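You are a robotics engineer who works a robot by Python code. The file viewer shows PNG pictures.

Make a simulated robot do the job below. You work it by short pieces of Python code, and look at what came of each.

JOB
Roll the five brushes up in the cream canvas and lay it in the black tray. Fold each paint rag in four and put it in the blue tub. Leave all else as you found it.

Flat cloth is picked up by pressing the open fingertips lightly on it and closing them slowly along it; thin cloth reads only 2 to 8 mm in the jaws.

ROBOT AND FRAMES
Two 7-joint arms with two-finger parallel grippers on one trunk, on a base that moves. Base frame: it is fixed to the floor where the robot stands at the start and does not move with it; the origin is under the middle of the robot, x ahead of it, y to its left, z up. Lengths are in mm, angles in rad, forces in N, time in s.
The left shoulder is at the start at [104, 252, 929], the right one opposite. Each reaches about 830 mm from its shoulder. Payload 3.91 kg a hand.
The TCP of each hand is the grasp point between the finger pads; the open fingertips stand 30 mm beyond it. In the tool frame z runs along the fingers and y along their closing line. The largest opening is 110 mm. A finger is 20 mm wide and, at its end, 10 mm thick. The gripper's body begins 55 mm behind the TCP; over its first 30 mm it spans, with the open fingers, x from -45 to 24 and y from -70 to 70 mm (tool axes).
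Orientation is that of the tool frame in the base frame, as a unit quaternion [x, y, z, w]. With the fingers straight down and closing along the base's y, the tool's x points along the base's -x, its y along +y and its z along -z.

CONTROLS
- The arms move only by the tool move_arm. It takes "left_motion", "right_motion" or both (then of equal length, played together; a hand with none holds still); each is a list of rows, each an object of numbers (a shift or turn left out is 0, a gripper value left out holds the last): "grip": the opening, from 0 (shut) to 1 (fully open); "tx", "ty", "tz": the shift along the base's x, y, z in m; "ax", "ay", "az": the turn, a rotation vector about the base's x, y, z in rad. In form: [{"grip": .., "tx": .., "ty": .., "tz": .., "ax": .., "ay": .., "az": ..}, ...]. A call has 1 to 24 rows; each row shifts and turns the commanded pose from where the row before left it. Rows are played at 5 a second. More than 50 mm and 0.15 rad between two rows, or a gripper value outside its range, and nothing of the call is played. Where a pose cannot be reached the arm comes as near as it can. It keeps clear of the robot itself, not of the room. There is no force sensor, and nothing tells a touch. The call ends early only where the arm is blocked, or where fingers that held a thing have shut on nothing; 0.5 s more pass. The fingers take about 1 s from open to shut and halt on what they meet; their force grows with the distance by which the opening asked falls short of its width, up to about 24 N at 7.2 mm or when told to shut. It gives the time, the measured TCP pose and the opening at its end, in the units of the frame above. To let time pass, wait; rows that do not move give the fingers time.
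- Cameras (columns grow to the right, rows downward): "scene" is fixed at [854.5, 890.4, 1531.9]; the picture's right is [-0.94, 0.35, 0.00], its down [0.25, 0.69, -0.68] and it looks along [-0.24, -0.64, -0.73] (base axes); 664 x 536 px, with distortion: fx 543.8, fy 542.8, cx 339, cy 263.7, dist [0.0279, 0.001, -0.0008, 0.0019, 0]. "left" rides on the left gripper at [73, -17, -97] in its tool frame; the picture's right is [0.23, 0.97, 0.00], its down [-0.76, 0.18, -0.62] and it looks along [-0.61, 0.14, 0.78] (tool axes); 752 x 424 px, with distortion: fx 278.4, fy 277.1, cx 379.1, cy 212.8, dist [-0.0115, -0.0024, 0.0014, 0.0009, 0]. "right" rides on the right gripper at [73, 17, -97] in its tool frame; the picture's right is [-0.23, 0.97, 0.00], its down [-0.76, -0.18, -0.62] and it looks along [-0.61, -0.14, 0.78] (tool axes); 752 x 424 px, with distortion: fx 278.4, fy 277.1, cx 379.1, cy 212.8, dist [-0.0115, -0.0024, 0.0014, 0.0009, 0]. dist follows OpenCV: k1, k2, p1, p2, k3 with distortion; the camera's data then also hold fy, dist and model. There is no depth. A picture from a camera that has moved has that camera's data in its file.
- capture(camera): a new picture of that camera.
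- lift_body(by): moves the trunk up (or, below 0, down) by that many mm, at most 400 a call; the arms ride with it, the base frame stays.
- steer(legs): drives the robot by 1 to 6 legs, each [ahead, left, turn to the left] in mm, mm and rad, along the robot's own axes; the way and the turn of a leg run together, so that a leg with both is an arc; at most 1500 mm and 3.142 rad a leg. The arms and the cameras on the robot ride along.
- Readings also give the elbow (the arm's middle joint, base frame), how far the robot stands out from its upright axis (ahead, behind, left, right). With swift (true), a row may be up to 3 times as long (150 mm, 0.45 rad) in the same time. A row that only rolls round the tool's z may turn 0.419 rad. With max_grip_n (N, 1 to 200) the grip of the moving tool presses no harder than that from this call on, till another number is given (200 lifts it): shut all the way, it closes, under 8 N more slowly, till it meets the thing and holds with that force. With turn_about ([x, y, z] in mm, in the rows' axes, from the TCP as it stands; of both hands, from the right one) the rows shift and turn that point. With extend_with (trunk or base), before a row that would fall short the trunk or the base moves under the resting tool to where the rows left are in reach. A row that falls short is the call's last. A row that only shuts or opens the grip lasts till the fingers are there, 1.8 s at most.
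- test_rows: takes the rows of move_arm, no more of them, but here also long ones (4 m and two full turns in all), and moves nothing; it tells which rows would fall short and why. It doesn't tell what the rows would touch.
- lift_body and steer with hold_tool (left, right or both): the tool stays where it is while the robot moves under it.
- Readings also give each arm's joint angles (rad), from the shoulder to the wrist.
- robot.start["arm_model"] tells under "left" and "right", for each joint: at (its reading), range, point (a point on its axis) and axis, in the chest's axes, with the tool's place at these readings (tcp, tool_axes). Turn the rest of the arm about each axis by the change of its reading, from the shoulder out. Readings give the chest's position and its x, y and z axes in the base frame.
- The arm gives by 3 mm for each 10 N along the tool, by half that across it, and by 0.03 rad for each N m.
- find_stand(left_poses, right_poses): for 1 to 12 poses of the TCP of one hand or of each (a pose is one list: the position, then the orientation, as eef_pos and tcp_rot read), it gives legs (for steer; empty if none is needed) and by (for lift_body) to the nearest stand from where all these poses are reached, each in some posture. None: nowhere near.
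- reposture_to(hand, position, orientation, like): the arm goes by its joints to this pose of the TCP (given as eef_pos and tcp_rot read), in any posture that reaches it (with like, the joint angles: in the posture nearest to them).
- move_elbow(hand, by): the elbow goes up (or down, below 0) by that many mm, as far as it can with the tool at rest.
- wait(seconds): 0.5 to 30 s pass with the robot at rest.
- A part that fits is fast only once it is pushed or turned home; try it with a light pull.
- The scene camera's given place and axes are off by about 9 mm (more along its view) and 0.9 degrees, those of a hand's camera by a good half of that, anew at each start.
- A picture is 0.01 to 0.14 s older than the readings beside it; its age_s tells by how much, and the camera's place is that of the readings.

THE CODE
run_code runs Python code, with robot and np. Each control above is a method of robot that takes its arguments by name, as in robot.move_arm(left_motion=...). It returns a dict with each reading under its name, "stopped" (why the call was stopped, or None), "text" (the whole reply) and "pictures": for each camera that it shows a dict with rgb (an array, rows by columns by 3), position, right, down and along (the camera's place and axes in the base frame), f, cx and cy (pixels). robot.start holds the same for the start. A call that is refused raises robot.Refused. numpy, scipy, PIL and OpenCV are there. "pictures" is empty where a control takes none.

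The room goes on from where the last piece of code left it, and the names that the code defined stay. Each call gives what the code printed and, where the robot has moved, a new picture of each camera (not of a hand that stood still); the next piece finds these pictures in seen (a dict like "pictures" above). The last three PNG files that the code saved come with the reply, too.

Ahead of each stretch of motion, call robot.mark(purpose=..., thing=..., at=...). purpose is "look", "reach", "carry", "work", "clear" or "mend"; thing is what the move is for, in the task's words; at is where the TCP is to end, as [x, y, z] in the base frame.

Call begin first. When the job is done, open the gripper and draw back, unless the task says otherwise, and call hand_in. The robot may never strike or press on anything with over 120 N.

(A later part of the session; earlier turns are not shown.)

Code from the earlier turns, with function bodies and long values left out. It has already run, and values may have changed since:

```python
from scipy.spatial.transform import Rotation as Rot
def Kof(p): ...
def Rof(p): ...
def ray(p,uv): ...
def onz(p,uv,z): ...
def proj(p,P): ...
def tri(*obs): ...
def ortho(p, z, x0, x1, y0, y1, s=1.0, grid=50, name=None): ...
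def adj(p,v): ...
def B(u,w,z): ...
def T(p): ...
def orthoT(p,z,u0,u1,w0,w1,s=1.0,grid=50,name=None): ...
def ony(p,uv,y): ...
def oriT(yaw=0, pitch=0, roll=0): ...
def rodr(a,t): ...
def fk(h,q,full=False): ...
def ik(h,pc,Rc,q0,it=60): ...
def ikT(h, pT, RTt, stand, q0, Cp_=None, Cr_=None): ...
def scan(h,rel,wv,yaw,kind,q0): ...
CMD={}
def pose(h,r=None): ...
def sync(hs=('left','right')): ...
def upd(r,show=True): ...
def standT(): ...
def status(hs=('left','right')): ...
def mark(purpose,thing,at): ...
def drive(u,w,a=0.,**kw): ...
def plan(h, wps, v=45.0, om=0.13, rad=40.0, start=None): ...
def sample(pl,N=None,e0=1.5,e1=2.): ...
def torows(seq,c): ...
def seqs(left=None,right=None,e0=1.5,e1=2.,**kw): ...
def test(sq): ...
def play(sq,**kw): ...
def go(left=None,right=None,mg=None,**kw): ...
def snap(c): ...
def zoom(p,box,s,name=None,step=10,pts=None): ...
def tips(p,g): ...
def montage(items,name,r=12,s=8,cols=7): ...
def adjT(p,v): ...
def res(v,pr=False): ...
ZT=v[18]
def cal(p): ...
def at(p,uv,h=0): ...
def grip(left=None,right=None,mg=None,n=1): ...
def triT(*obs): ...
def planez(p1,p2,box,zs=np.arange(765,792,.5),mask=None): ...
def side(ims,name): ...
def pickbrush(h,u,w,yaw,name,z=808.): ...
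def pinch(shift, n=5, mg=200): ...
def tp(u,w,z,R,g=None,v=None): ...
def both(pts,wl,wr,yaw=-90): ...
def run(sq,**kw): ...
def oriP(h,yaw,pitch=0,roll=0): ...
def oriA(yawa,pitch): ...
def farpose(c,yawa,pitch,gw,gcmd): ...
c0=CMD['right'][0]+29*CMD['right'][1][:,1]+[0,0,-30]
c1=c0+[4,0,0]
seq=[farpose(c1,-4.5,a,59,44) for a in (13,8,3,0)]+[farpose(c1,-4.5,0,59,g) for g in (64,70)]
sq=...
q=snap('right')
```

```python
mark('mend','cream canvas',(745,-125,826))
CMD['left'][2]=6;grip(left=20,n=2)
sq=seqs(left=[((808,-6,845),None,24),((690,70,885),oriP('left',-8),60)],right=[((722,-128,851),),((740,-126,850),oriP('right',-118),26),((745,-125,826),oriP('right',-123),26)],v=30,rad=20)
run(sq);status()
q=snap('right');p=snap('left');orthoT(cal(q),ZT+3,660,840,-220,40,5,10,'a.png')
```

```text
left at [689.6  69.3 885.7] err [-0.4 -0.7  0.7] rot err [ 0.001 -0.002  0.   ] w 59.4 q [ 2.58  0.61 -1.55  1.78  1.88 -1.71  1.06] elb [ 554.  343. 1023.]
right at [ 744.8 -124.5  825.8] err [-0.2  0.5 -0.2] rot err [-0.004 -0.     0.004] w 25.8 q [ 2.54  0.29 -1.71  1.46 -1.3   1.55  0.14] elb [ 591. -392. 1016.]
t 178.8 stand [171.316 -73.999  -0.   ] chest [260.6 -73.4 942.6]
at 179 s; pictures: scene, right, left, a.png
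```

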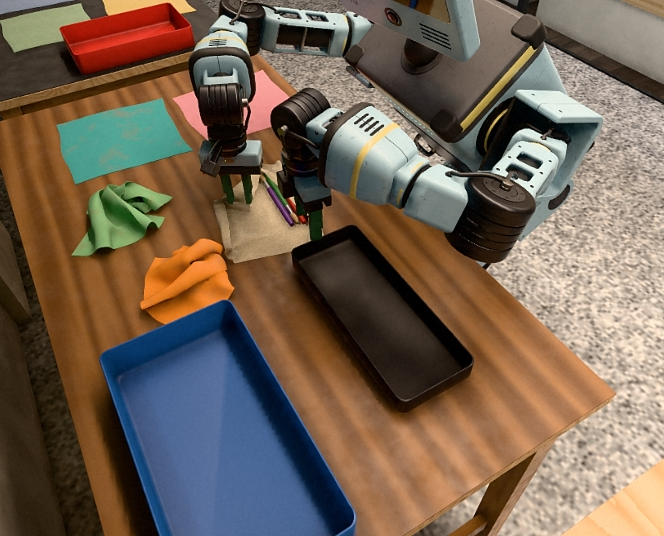

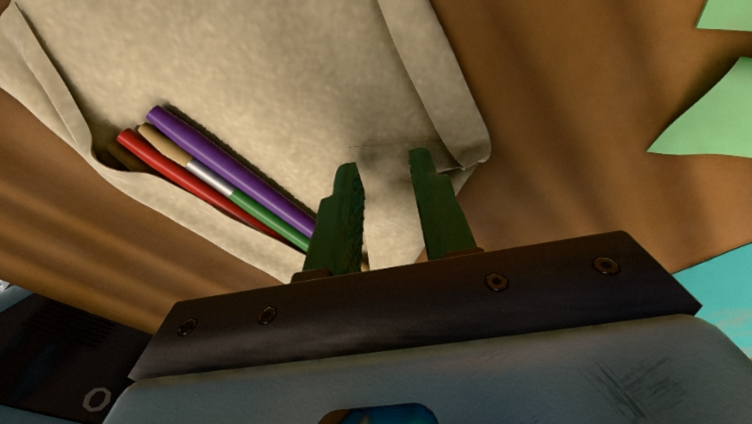

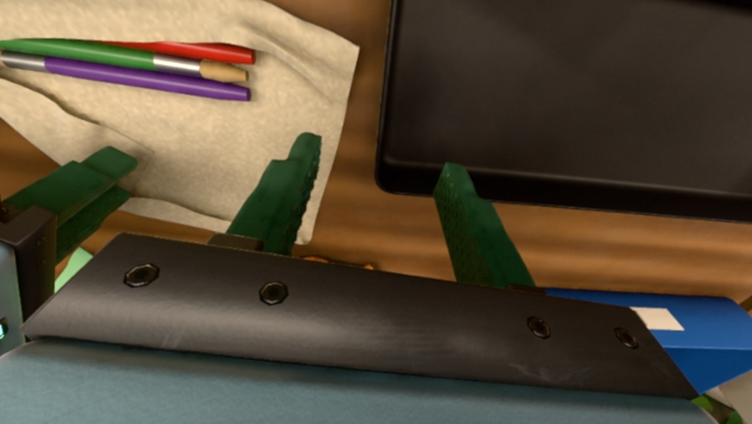

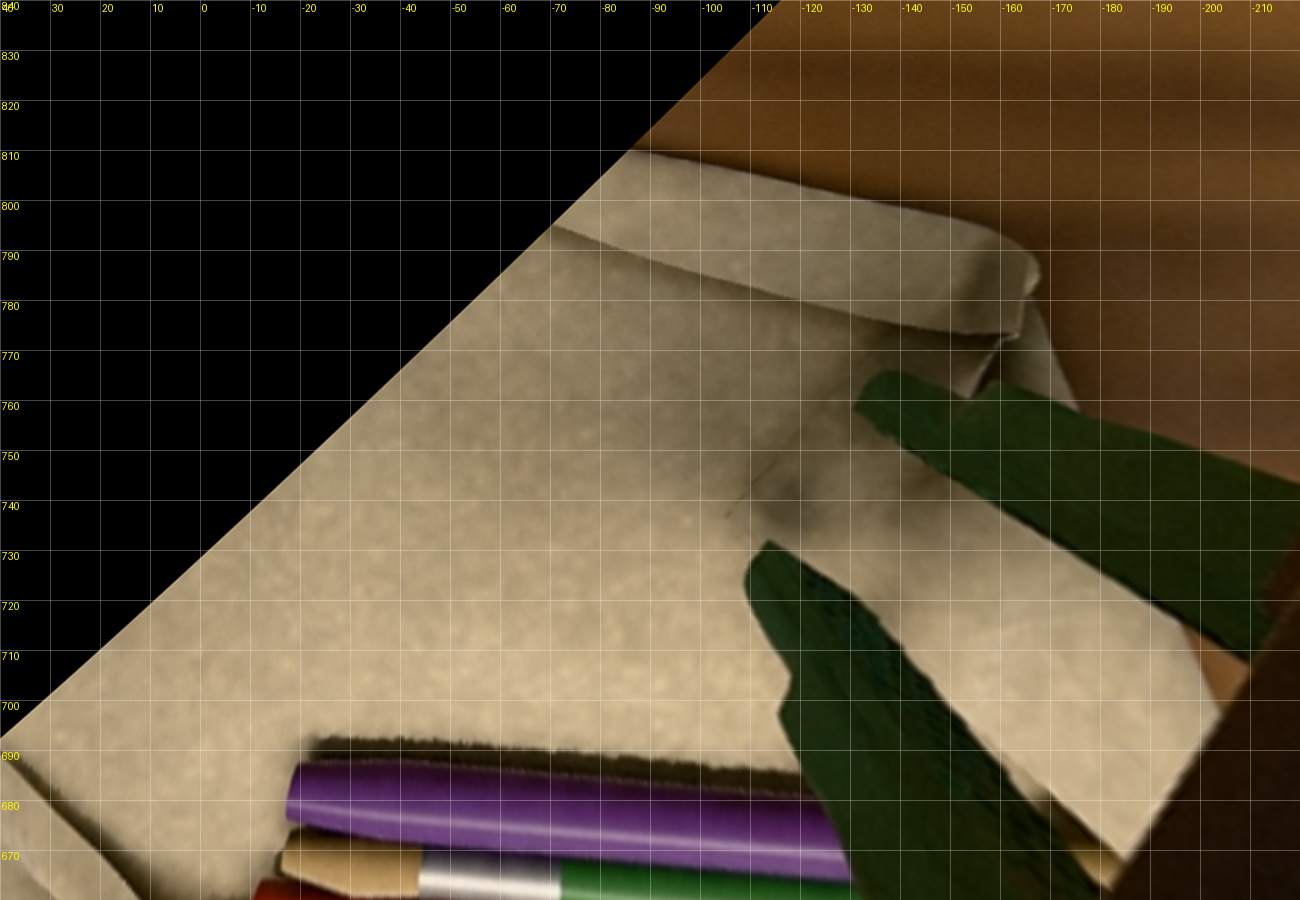

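```python
mark('mend','cream canvas',(747.5,-127.5,808))
run(seqs(right=[((747.5,-127.5,815),oriP('right',-128)),((747.5,-127.5,807.8),None,None,5)],v=10,rad=3));status(['right'])
pinch({'right':(5,-4,0)},n=5);status(['right'])
run(seqs(right=[((753,-136,822),)],v=8));status(['right'])
q=snap('right');p=snap('left');s=snap('scene');side([zoom(q,(290,60,510,270),3.5,step=0),zoom(p,(0,60,240,270),3.5,step=0)],'a.png')
```

```text
right at [ 747.3 -127.1  807.9] err [-0.2  0.4  0.1] rot err [-0.004  0.002  0.003] w 25.8 q [ 2.52  0.29 -1.73  1.46 -1.32  1.52  0.23] elb [ 593. -393. 1007.]
t 180.0 stand [171.316 -73.999  -0.   ] chest [260.6 -73.3 942.6]
right at [ 752.7 -131.2  808. ] err [0.2 0.3 0.2] rot err [-0.004  0.002  0.003] w 0.0 q [ 2.51  0.3  -1.73  1.44 -1.32  1.52  0.21] elb [ 593. -394. 1006.]
t 181.3 stand [171.414 -74.018  -0.   ] chest [260.7 -73.3 942.6]
right at [ 752.5 -135.1  821.7] err [-0.5  0.9 -0.3] rot err [-0.004  0.002  0.003] w 0.0 q [ 2.53  0.3  -1.72  1.44 -1.31  1.55  0.2 ] elb [ 591. -398. 1013.]
t 182.4 stand [171.414 -74.018  -0.   ] chest [260.6 -73.3 942.6]
at 182 s; pictures: scene, right, a.png
```

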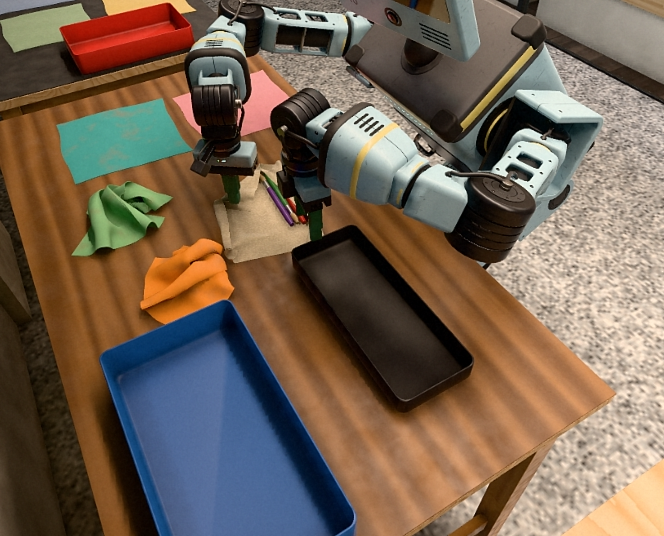

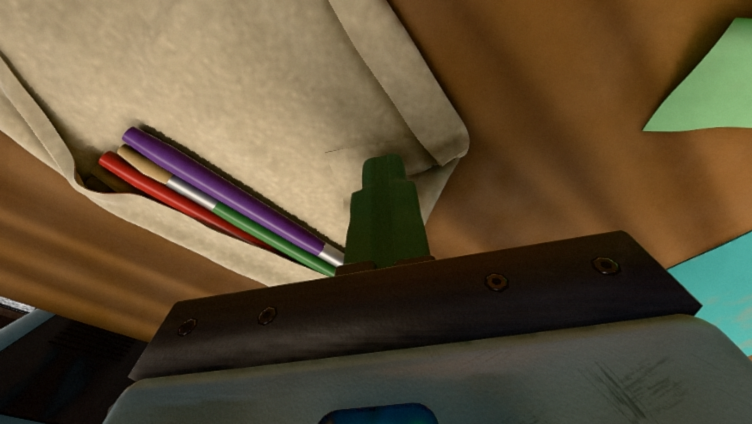

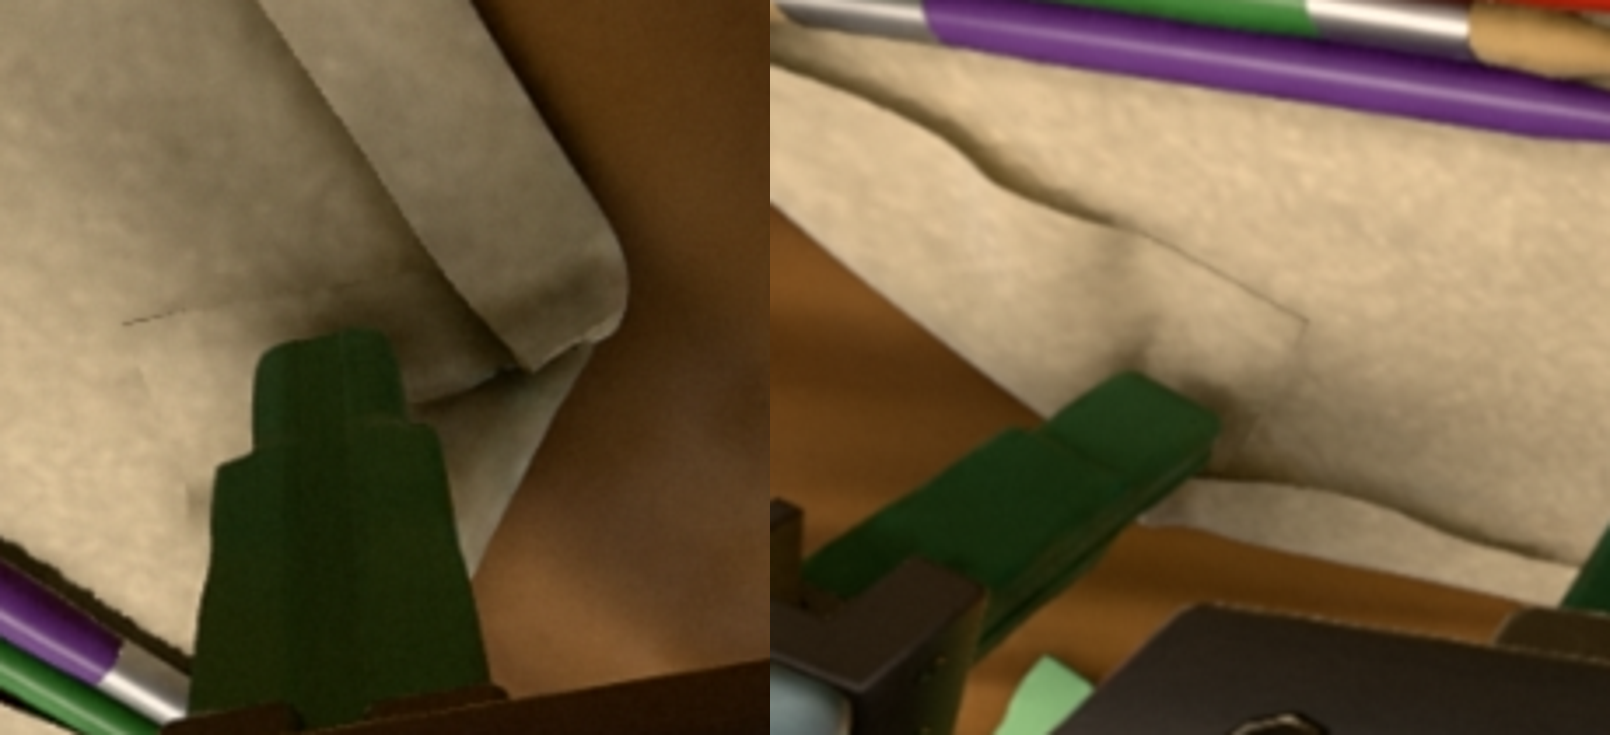

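```python
def zerr(h): return pose(h)[0][2]-CMD[h][0][2]
def press(tg,depth=1.6,z0=805.6,v=7):
    # tg: hand -> (u,w,R,opening); goes straight down from the hover pose till the arm gives by about depth
    base={h:np.clip(zerr(h),-.3,1.) for h in tg}
    run(seqs(**{h:[((u,w,min(CMD[h][0][2]-.1,z0+10)),R,g),((u,w,z0),None,None,v)] for h,(u,w,R,g) in tg.items()},v=18,rad=4))
    for k in range(3):
        d={h:zerr(h)-base[h] for h in tg};print('give',{h:round(x,1) for h,x in d.items()},'z',{h:round(pose(h)[0][2],1) for h in tg})
        todo={h:x for h,x in d.items() if x<depth*.55 or x>depth+2.2}
        if not todo: break
        play({h:[[CMD[h][0]+[0,0,x-depth],CMD[h][1],CMD[h][2]]] for h,x in todo.items()})
mark('mend','cream canvas',(747.5,-127.5,806))
press({'right':(747.5,-127.5,oriP('right',-128),26)},1.3,806);status(['right'])
pinch({'right':(5,-4,0)},n=5);status(['right'])
q=snap('right');p=snap('left');side([zoom(q,(290,60,510,270),3.5,step=0),zoom(p,(0,60,240,270),3.5,step=0)],'a.png')
```

```text
give {'right': np.float64(1.5)} z {'right': np.float64(807.2)}
right at [ 747.1 -127.6  807.2] err [-0.4 -0.1  1.2] rot err [-0.003 -0.002  0.003] w 26.5 q [ 2.51  0.3  -1.72  1.46 -1.33  1.52  0.23] elb [ 594. -394. 1006.]
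t 183.6 stand [171.414 -74.018  -0.   ] chest [260.4 -73.4 942.6]
right at [ 751.8 -131.1  807.4] err [-0.7  0.4  1.4] rot err [-0.004 -0.    -0.004] w 1.7 q [ 2.51  0.3  -1.72  1.45 -1.33  1.52  0.22] elb [ 594. -395. 1005.]
t 184.9 stand [171.316 -73.999  -0.   ] chest [260.4 -73.3 942.6]
at 185 s; pictures: scene, right, a.png
```

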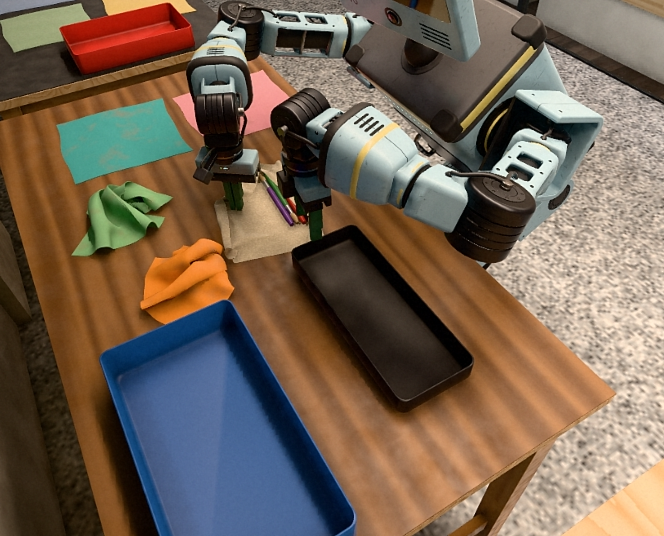

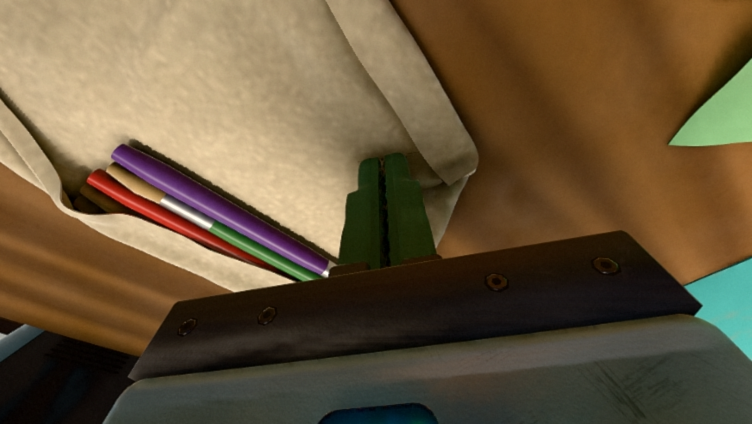

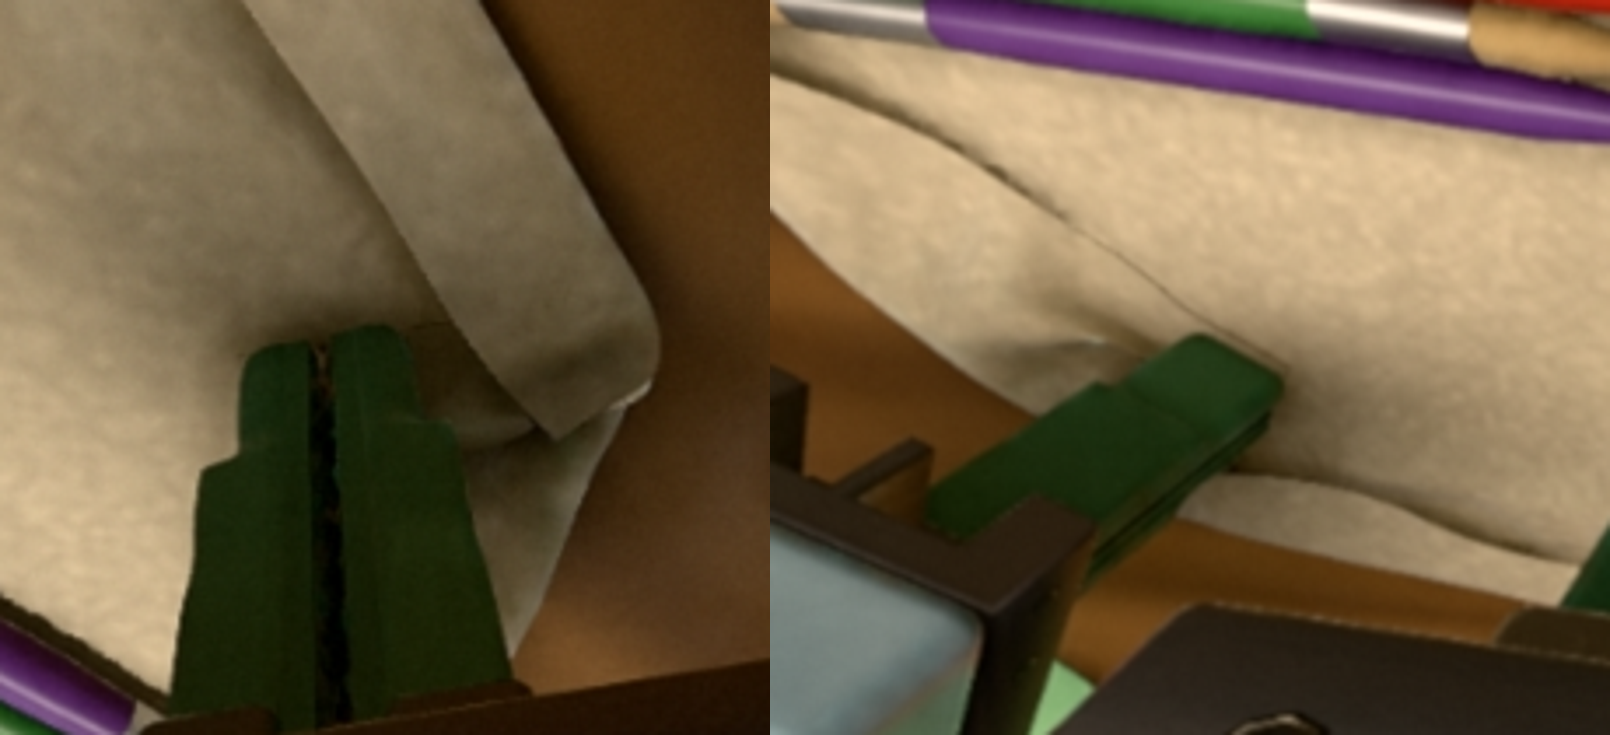

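```python
mark('mend','cream canvas',(780,-230,822))
run(seqs(right=[((756,-143,835),oriP('right',-110)),((772,-185,850),oriP('right',-65)),((780,-230,822),oriP('right',-20))],v=15,rad=20));status(['right'])
q=snap('right');p=snap('left');s=snap('scene')
orthoT(cal(s),ZT+3,580,880,-300,80,3.5,20,'a.png');orthoT(cal(p),ZT+3,580,880,-300,80,3.5,20,'b.png')
```

```text
right at [ 779.5 -229.6  821.8] err [-0.5  0.4 -0.2] rot err [-0.003 -0.001  0.002] w 1.7 q [ 2.45  0.5  -1.61  1.45 -1.42  1.65 -1.85] elb [ 576. -460.  985.]
t 188.8 stand [171.433 -73.919  -0.   ] chest [261.1 -73.3 941.8]
at 189 s; pictures: scene, right, a.png, b.png
```

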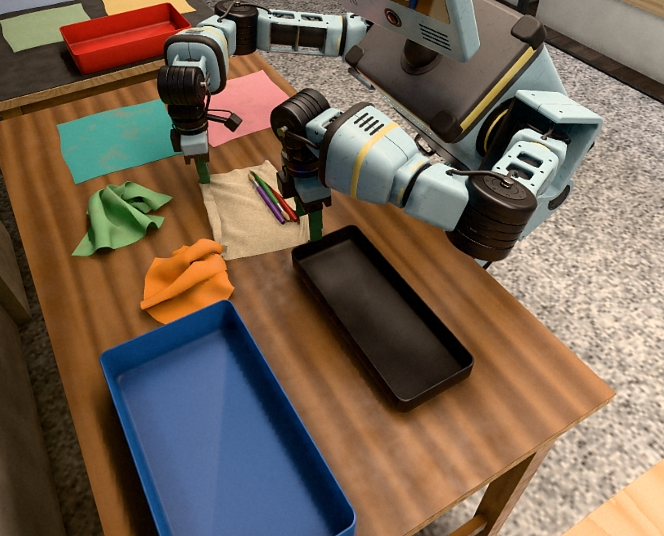

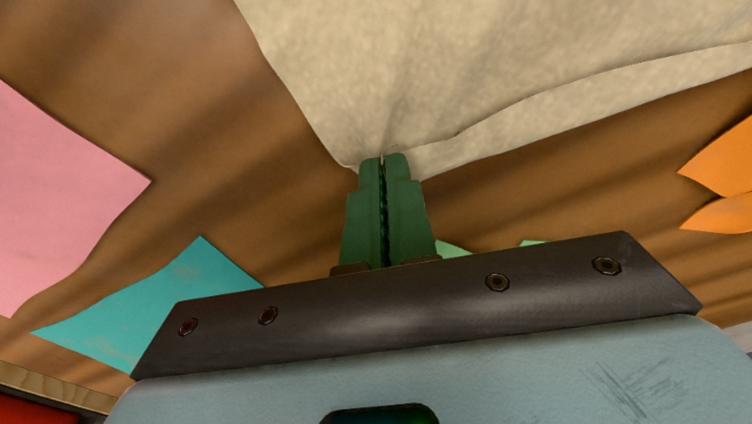

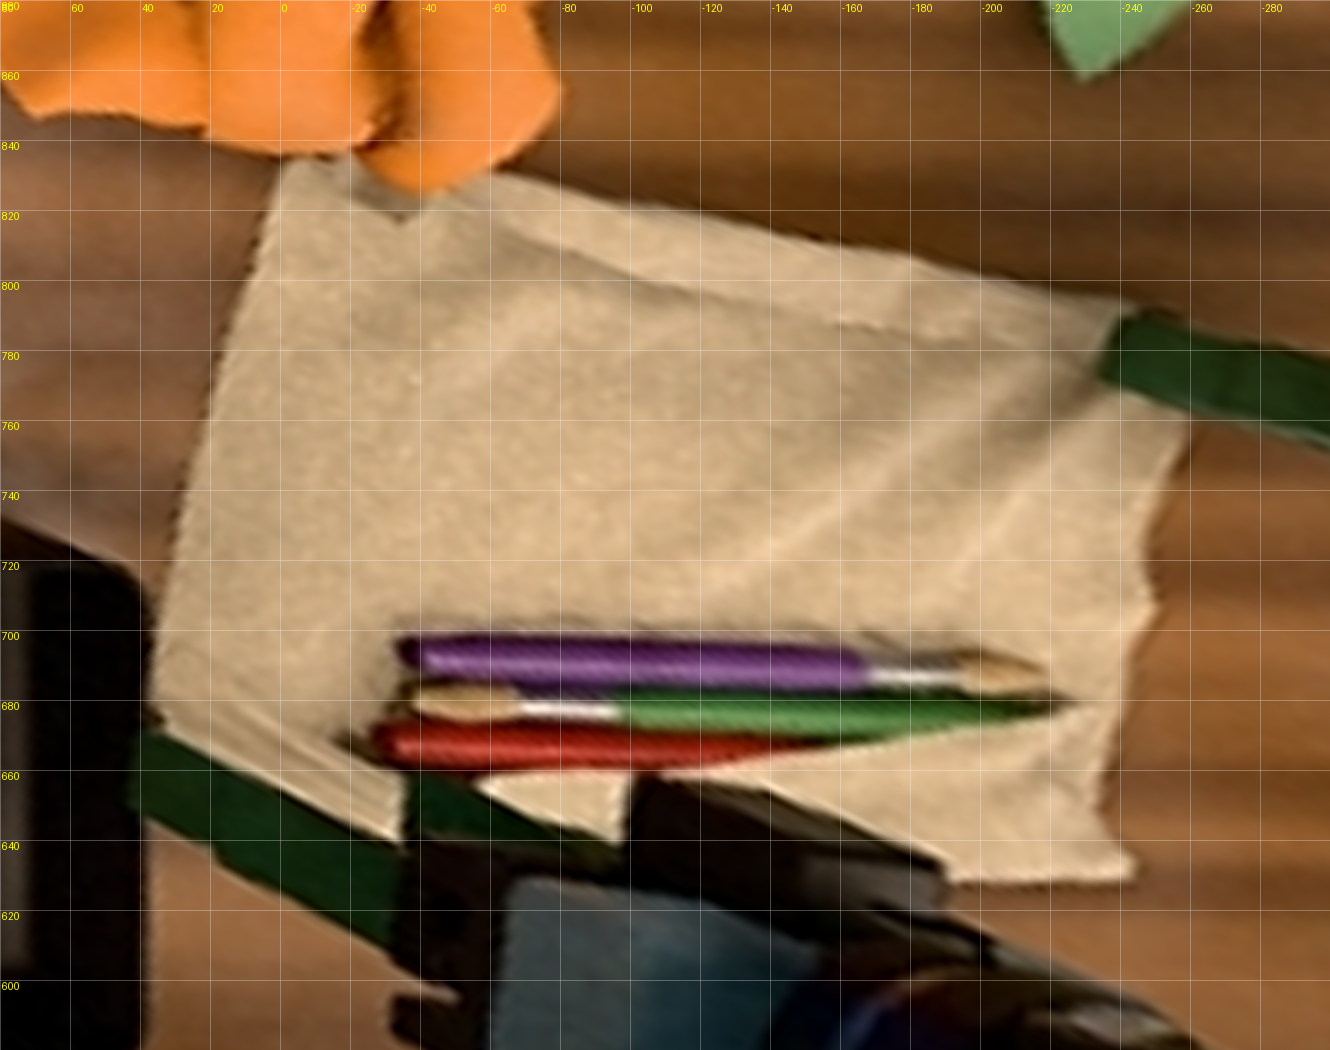

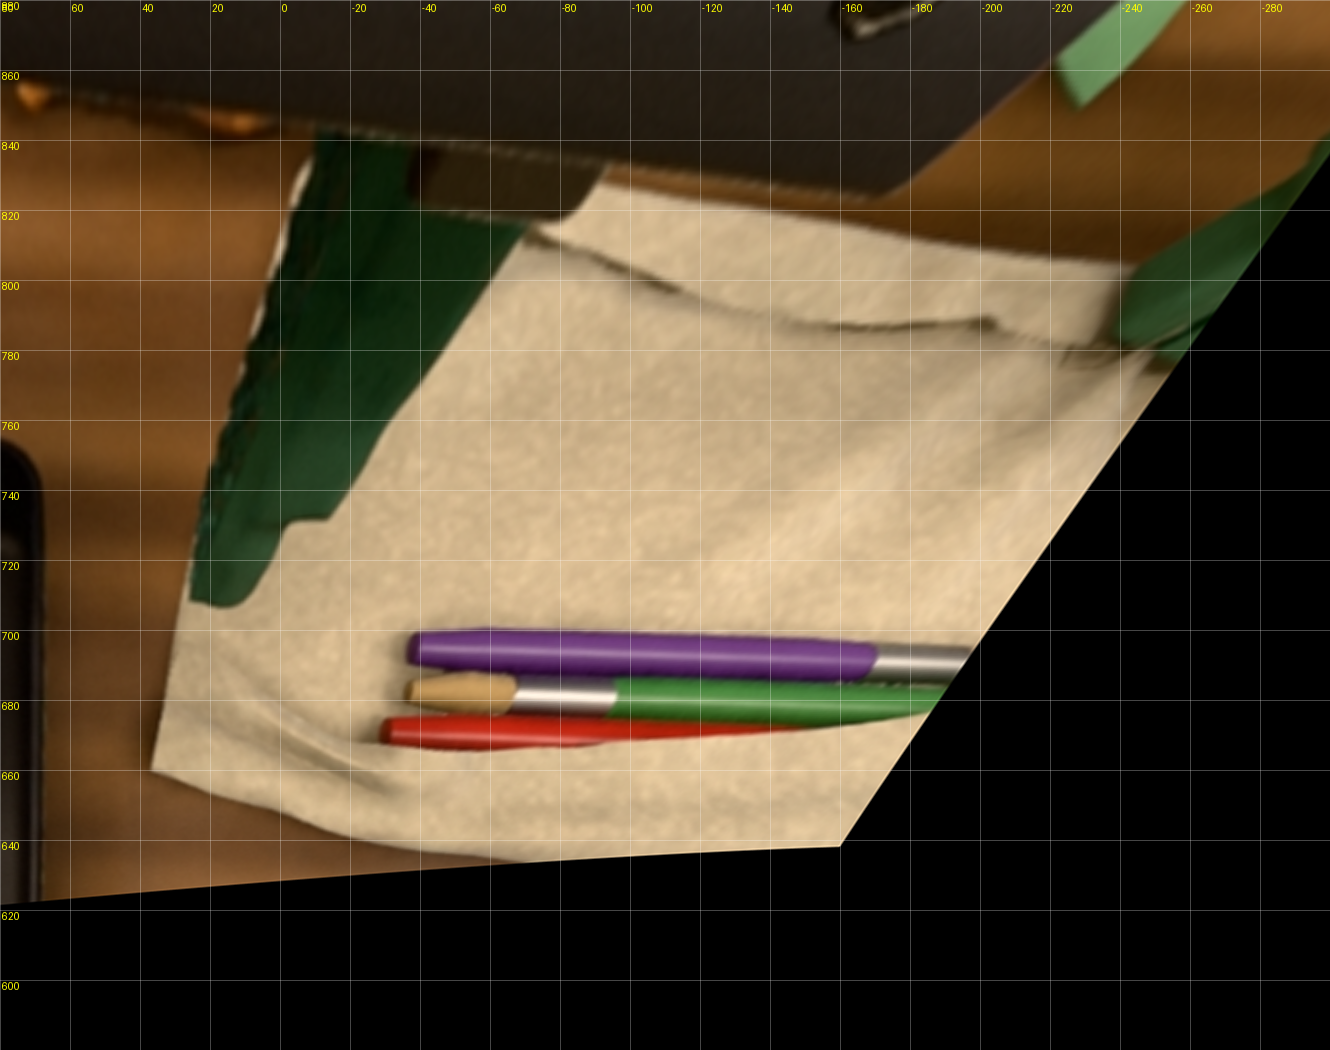

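```python
mark('mend','cream canvas',(659,-127,819))
run(seqs(left=[((662,-120,862),oriP('left',2),90),((659,-127,835),oriP('left',4),90)],v=35,rad=20));status(['left'])
p=snap('left');orthoT(cal(p),ZT+14,600,780,-280,60,4,20,'a.png')
```

```text
left at [ 658.7 -128.   835.1] err [-0.3 -1.   0.1] rot err [0.004 0.001 0.001] w 88.3 q [ 2.55  0.08 -1.62  1.56  1.86 -1.54  1.54] elb [ 598.  176. 1023.]
t 190.9 stand [171.316 -73.999  -0.   ] chest [261.2 -73.3 941.5]
at 191 s; pictures: scene, left, a.png
```

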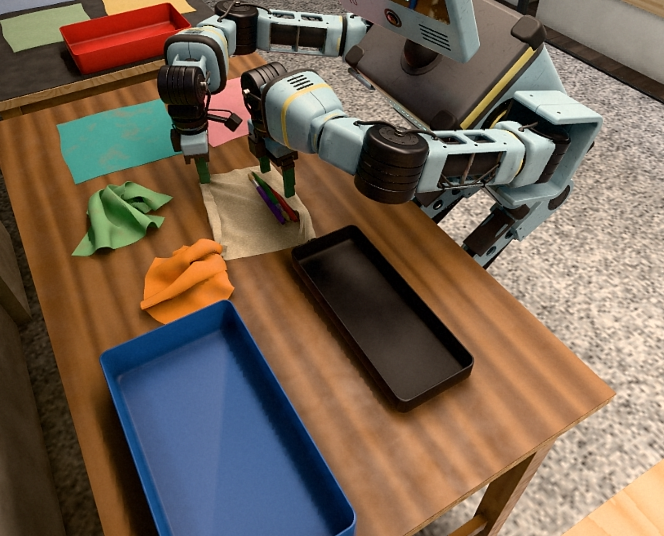

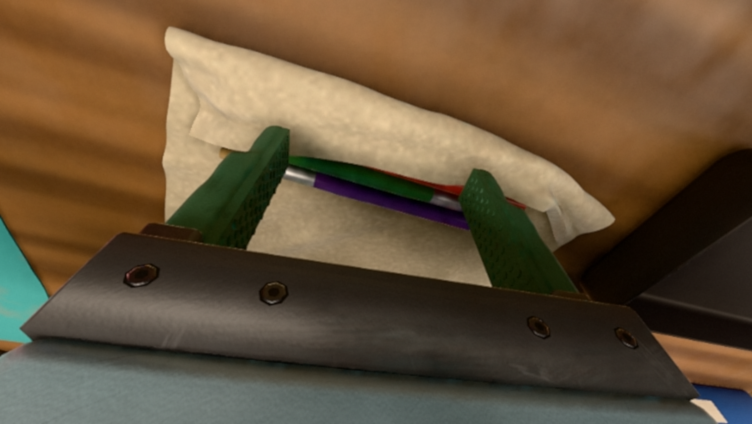

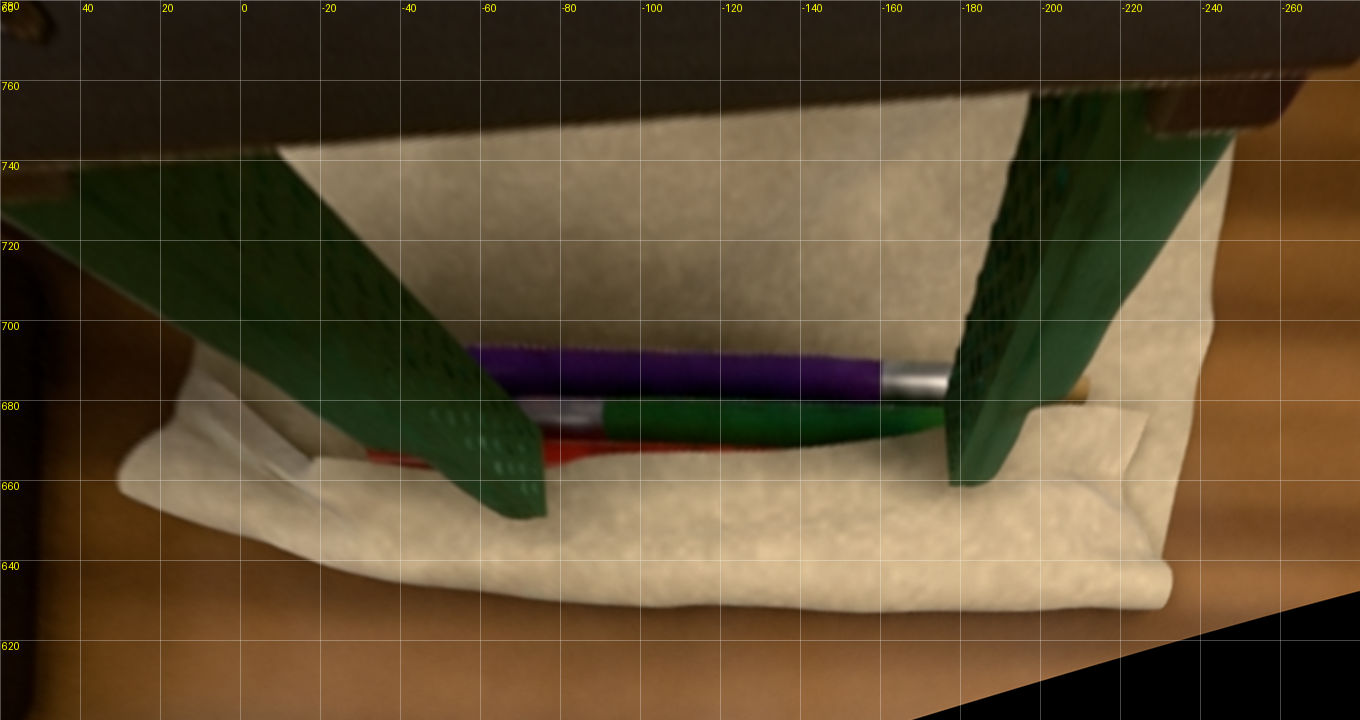

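```python
def handpts(h,p,R):
    P=[]
    for x in np.linspace(-45,24,4):
        for y in np.linspace(-70,70,8):
            for z in (-55,-85,-110): P.append((x,y,z))
    for a in np.linspace(0,2*np.pi,12,endpoint=False):
        for z in (-125,-160,-200,-235): P.append((50*np.cos(a),50*np.sin(a),z))
    cy=-17 if h=='left' else 17
    for dx in (-12,12):
        for dy in (-22,22):
            for dz in (-18,8): P.append((76+dx,cy+dy,-100+dz))
    return p+np.array(P)@R.T
from scipy.spatial.distance import cdist
def gap(sq):
    n=len(next(iter(sq.values())));g=[]
    for i in range(n):
        a=[handpts(h,*(sq[h][i][:2] if h in sq else CMD[h][:2])) for h in ('left','right')];g.append(cdist(*a).min())
    return round(min(g))
Rr=oriP('right',-20,10,30);tipR=CMD['right'][0]+30*CMD['right'][1][:,2]
sq=seqs(right=[tp(*tipR,Rr)],left=[((659,-120,834),oriP('left',5),84)]);print(test(sq),gap(sq))
a=handpts('right',*tp(*tipR,Rr)[:2]);b=handpts('left',np.array([727,-127,819]),oriP('left',-7.5));print(cdist(a,b).min(),a[:,2].min())
mark('mend','cream canvas',(727,-127,819))
run(sq)
press({'left':(659,-120,oriP('left',5),84)},1.2,818.8);status()
z=CMD['left'][0][2]
sq=seqs(left=[((727,-127,z),oriP('left',-7.5))],v=9);print(gap(sq));run(sq);status()
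p=snap('left');orthoT(cal(p),ZT+14,640,820,-280,60,4,20,'a.png')
```

```text
every row is in reach 6
34.26865774785974 821.316627113324
give {'left': np.float64(1.3)} z {'left': np.float64(820.5)}
left at [ 658.8 -120.8  820.5] err [-0.2 -0.8  1.7] rot err [0.004 0.001 0.   ] w 85.4 q [ 2.52  0.11 -1.64  1.59  1.83 -1.52  1.56] elb [ 600.  183. 1015.]
right at [ 785.  -244.6  818.1] err [-0.2  0.2  0.5] rot err [ 0.002 -0.001 -0.002] w 1.7 q [ 2.26  0.64 -1.41  1.31 -1.09  1.54 -2.15] elb [ 560. -501.  934.]
t 194.4 stand [171.414 -74.018  -0.   ] chest [260.7 -73.2 942.7]
34
left at [ 727.2 -127.9  819.6] err [ 0.2 -0.9  0.8] rot err [ 0.001 -0.006 -0.004] w 82.3 q [ 2.48  0.03 -1.64  1.28  1.8  -1.57  1.12] elb [ 603.  157. 1001.]
right at [ 785.1 -244.6  818.1] err [-0.1  0.2  0.5] rot err [ 0.002 -0.001 -0.002] w 1.7 q [ 2.26  0.64 -1.41  1.31 -1.09  1.54 -2.14] elb [ 560. -501.  934.]
t 197.4 stand [171.316 -73.999  -0.   ] chest [260.9 -73.3 942.2]
at 198 s; pictures: scene, right, left, a.png
```

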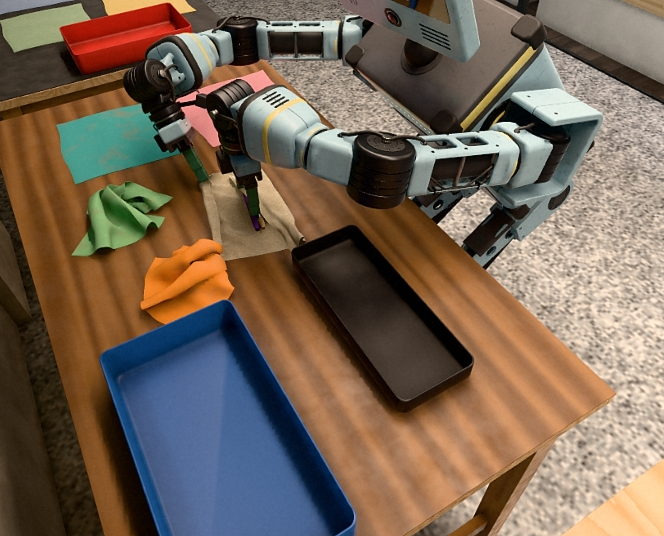

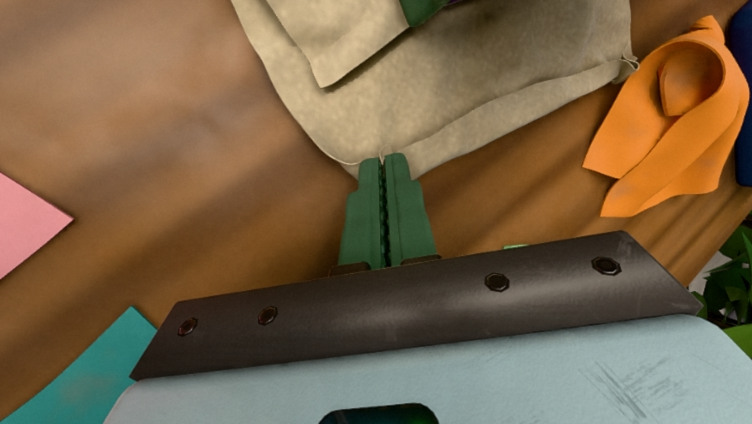

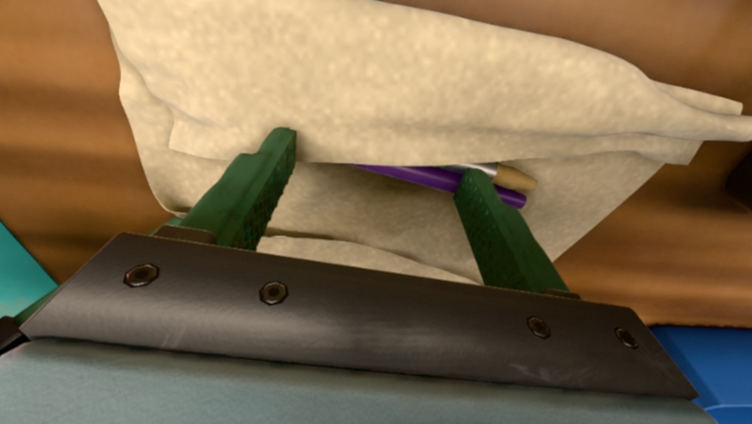

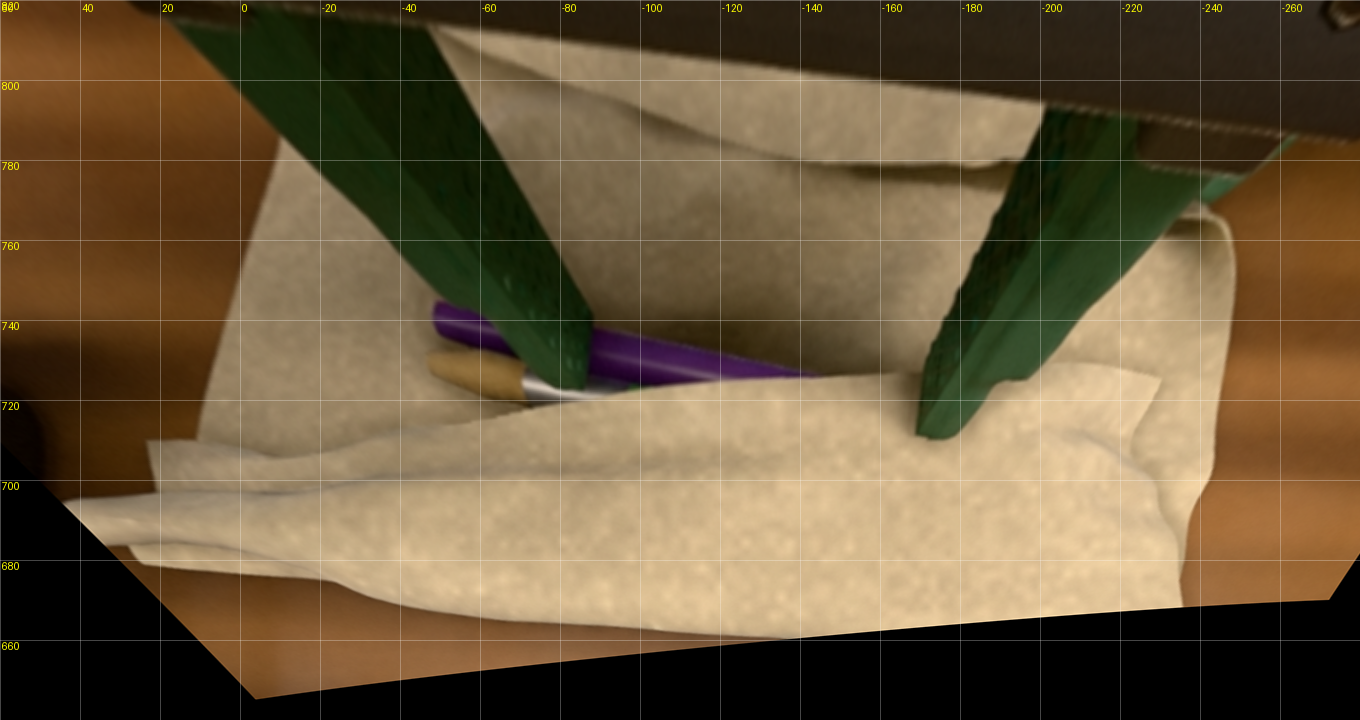

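```python
mark('mend','cream canvas',(701,-3,806))
run(seqs(left=[((726,-125,845),),((703,-8,850),oriP('left',-10),24),((701,-3,828),None,24)],v=30,rad=20));status(['left'])
p=snap('left');s=snap('scene');orthoT(cal(p),ZT+5,640,820,-200,70,5,10,'a.png');zoom(s,(210,160,330,270),9,'b.png',step=0)
```

```text
left at [701.2  -3.4 828.6] err [ 0.2 -0.4  0.6] rot err [ 0.001 -0.002  0.005] w 23.9 q [ 2.51  0.41 -1.62  1.69  1.8  -1.58  1.11] elb [ 585.  284. 1006.]
t 199.8 stand [171.414 -74.018  -0.   ] chest [261.  -73.5 941.7]
at 200 s; pictures: scene, left, a.png, b.png
```

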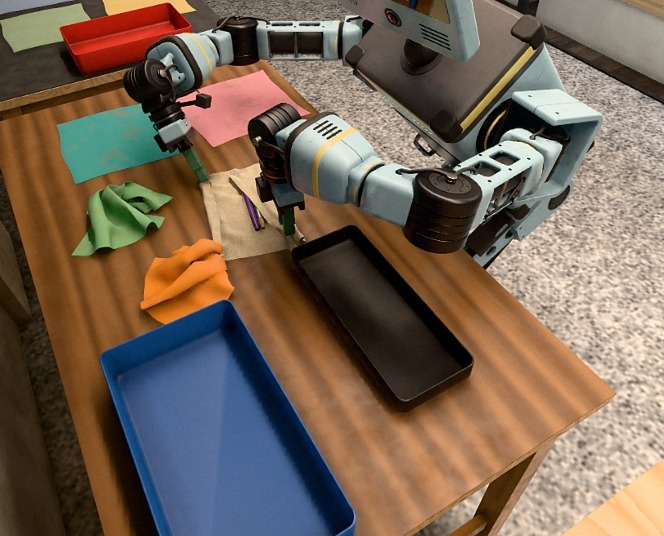

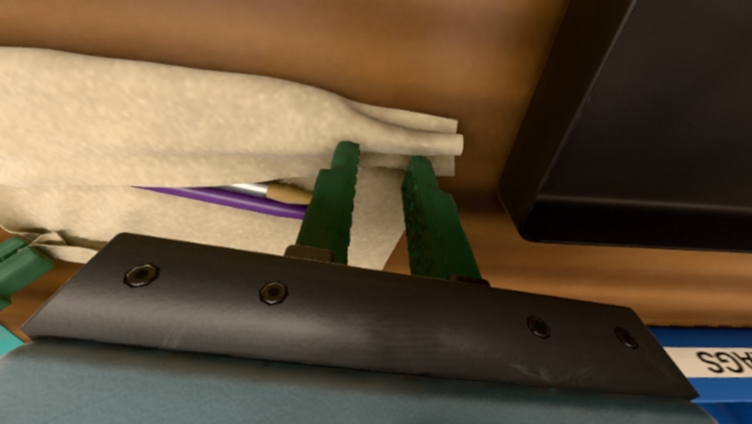

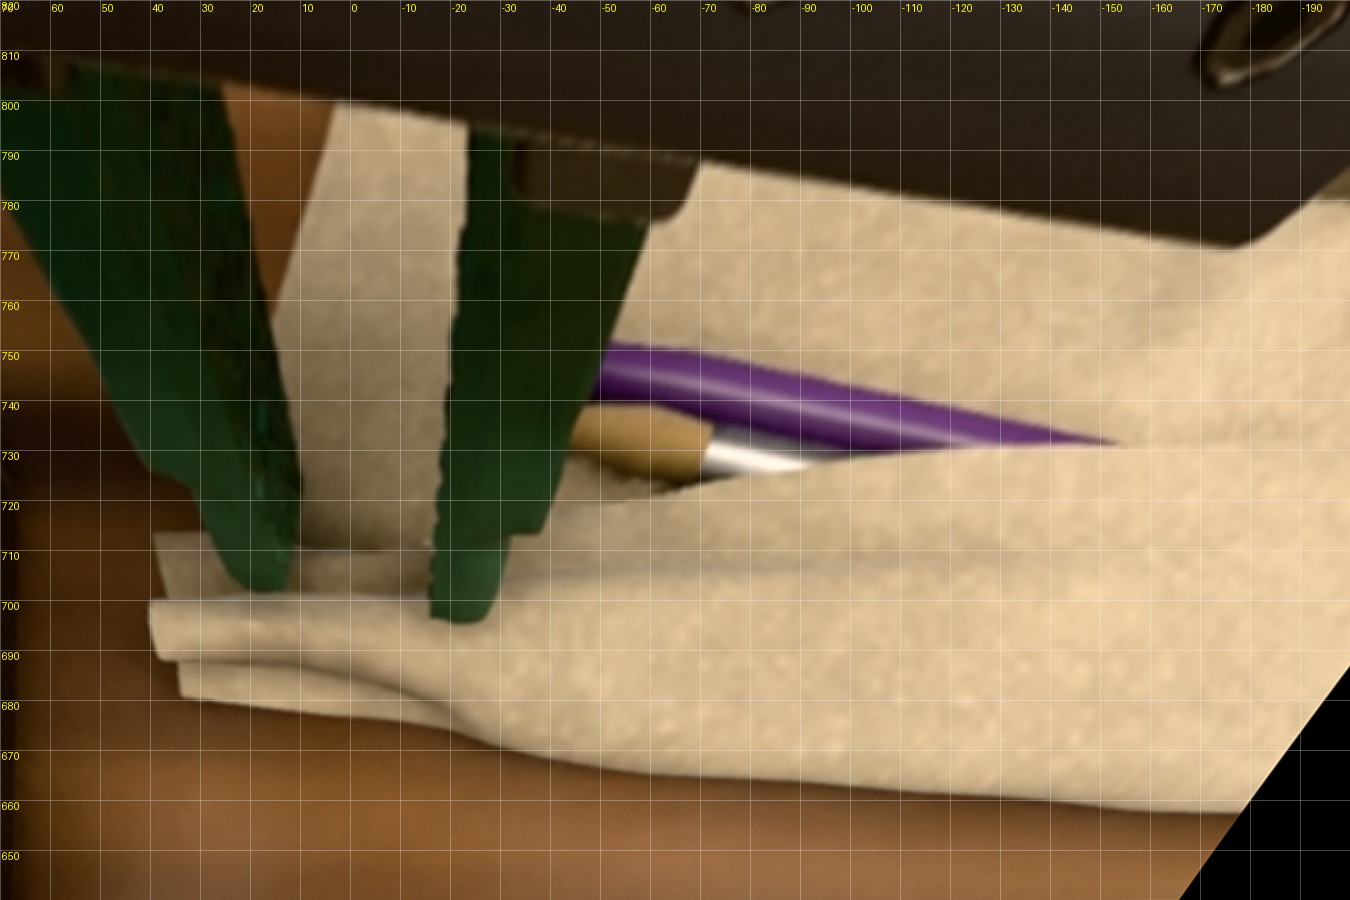

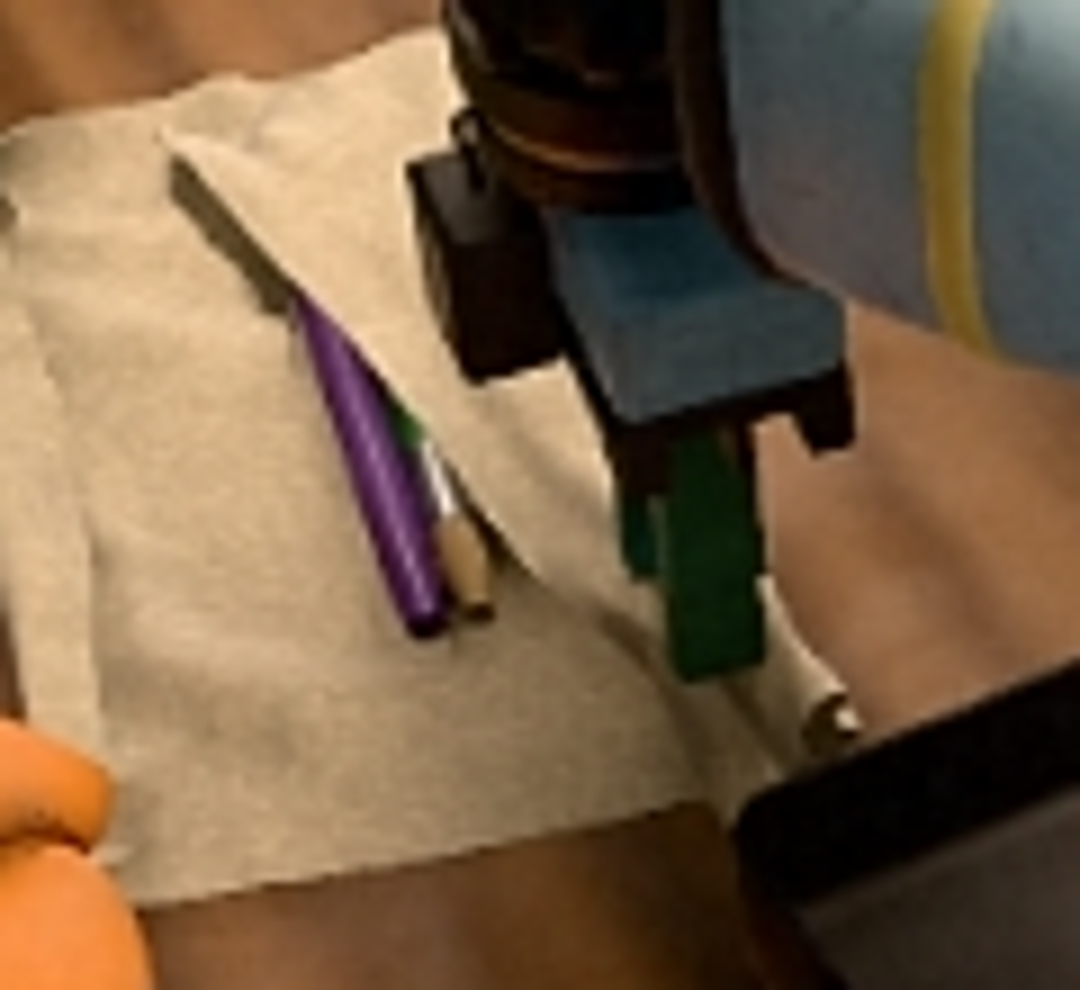

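```python
R=oriP('left',-4,-14)
p0=tp(712.5,3,780,R)[0];print(p0)
mark('mend','cream canvas',(755,-6,808))
run(seqs(left=[((p0[0],p0[1],824),R,22)],v=15))
press({'left':(p0[0],p0[1],R,22)},1.0,807.8);status(['left'])
z=CMD['left'][0][2]
run(seqs(left=[((p0[0]+46,p0[1]-9,z),)],v=9));status(['left'])
p=snap('left');s=snap('scene');orthoT(cal(p),ZT+5,640,820,-200,70,5,10,'a.png');zoom(s,(210,160,330,270),9,'b.png',step=0)
```

```text
[705.262   3.287 809.112]
give {'left': np.float64(1.4)} z {'left': np.float64(809.4)}
left at [705.5   2.8 809.4] err [ 0.2 -0.5  1.6] rot err [-0.004 -0.001  0.004] w 22.3 q [ 2.54  0.47 -1.69  1.89  1.56 -1.45  1.35] elb [ 578.  303. 1008.]
t 202.9 stand [171.433 -73.919  -0.   ] chest [261.3 -73.1 940.6]
left at [750.4  -6.4 809.1] err [-0.8 -0.7  1.3] rot err [-0.004  0.001  0.002] w 22.4 q [ 2.51  0.4  -1.7   1.69  1.56 -1.43  1.23] elb [ 587.  281. 1004.]
t 204.4 stand [171.433 -73.919  -0.   ] chest [260.8 -73.4 942. ]
at 204 s; pictures: scene, left, a.png, b.png
```

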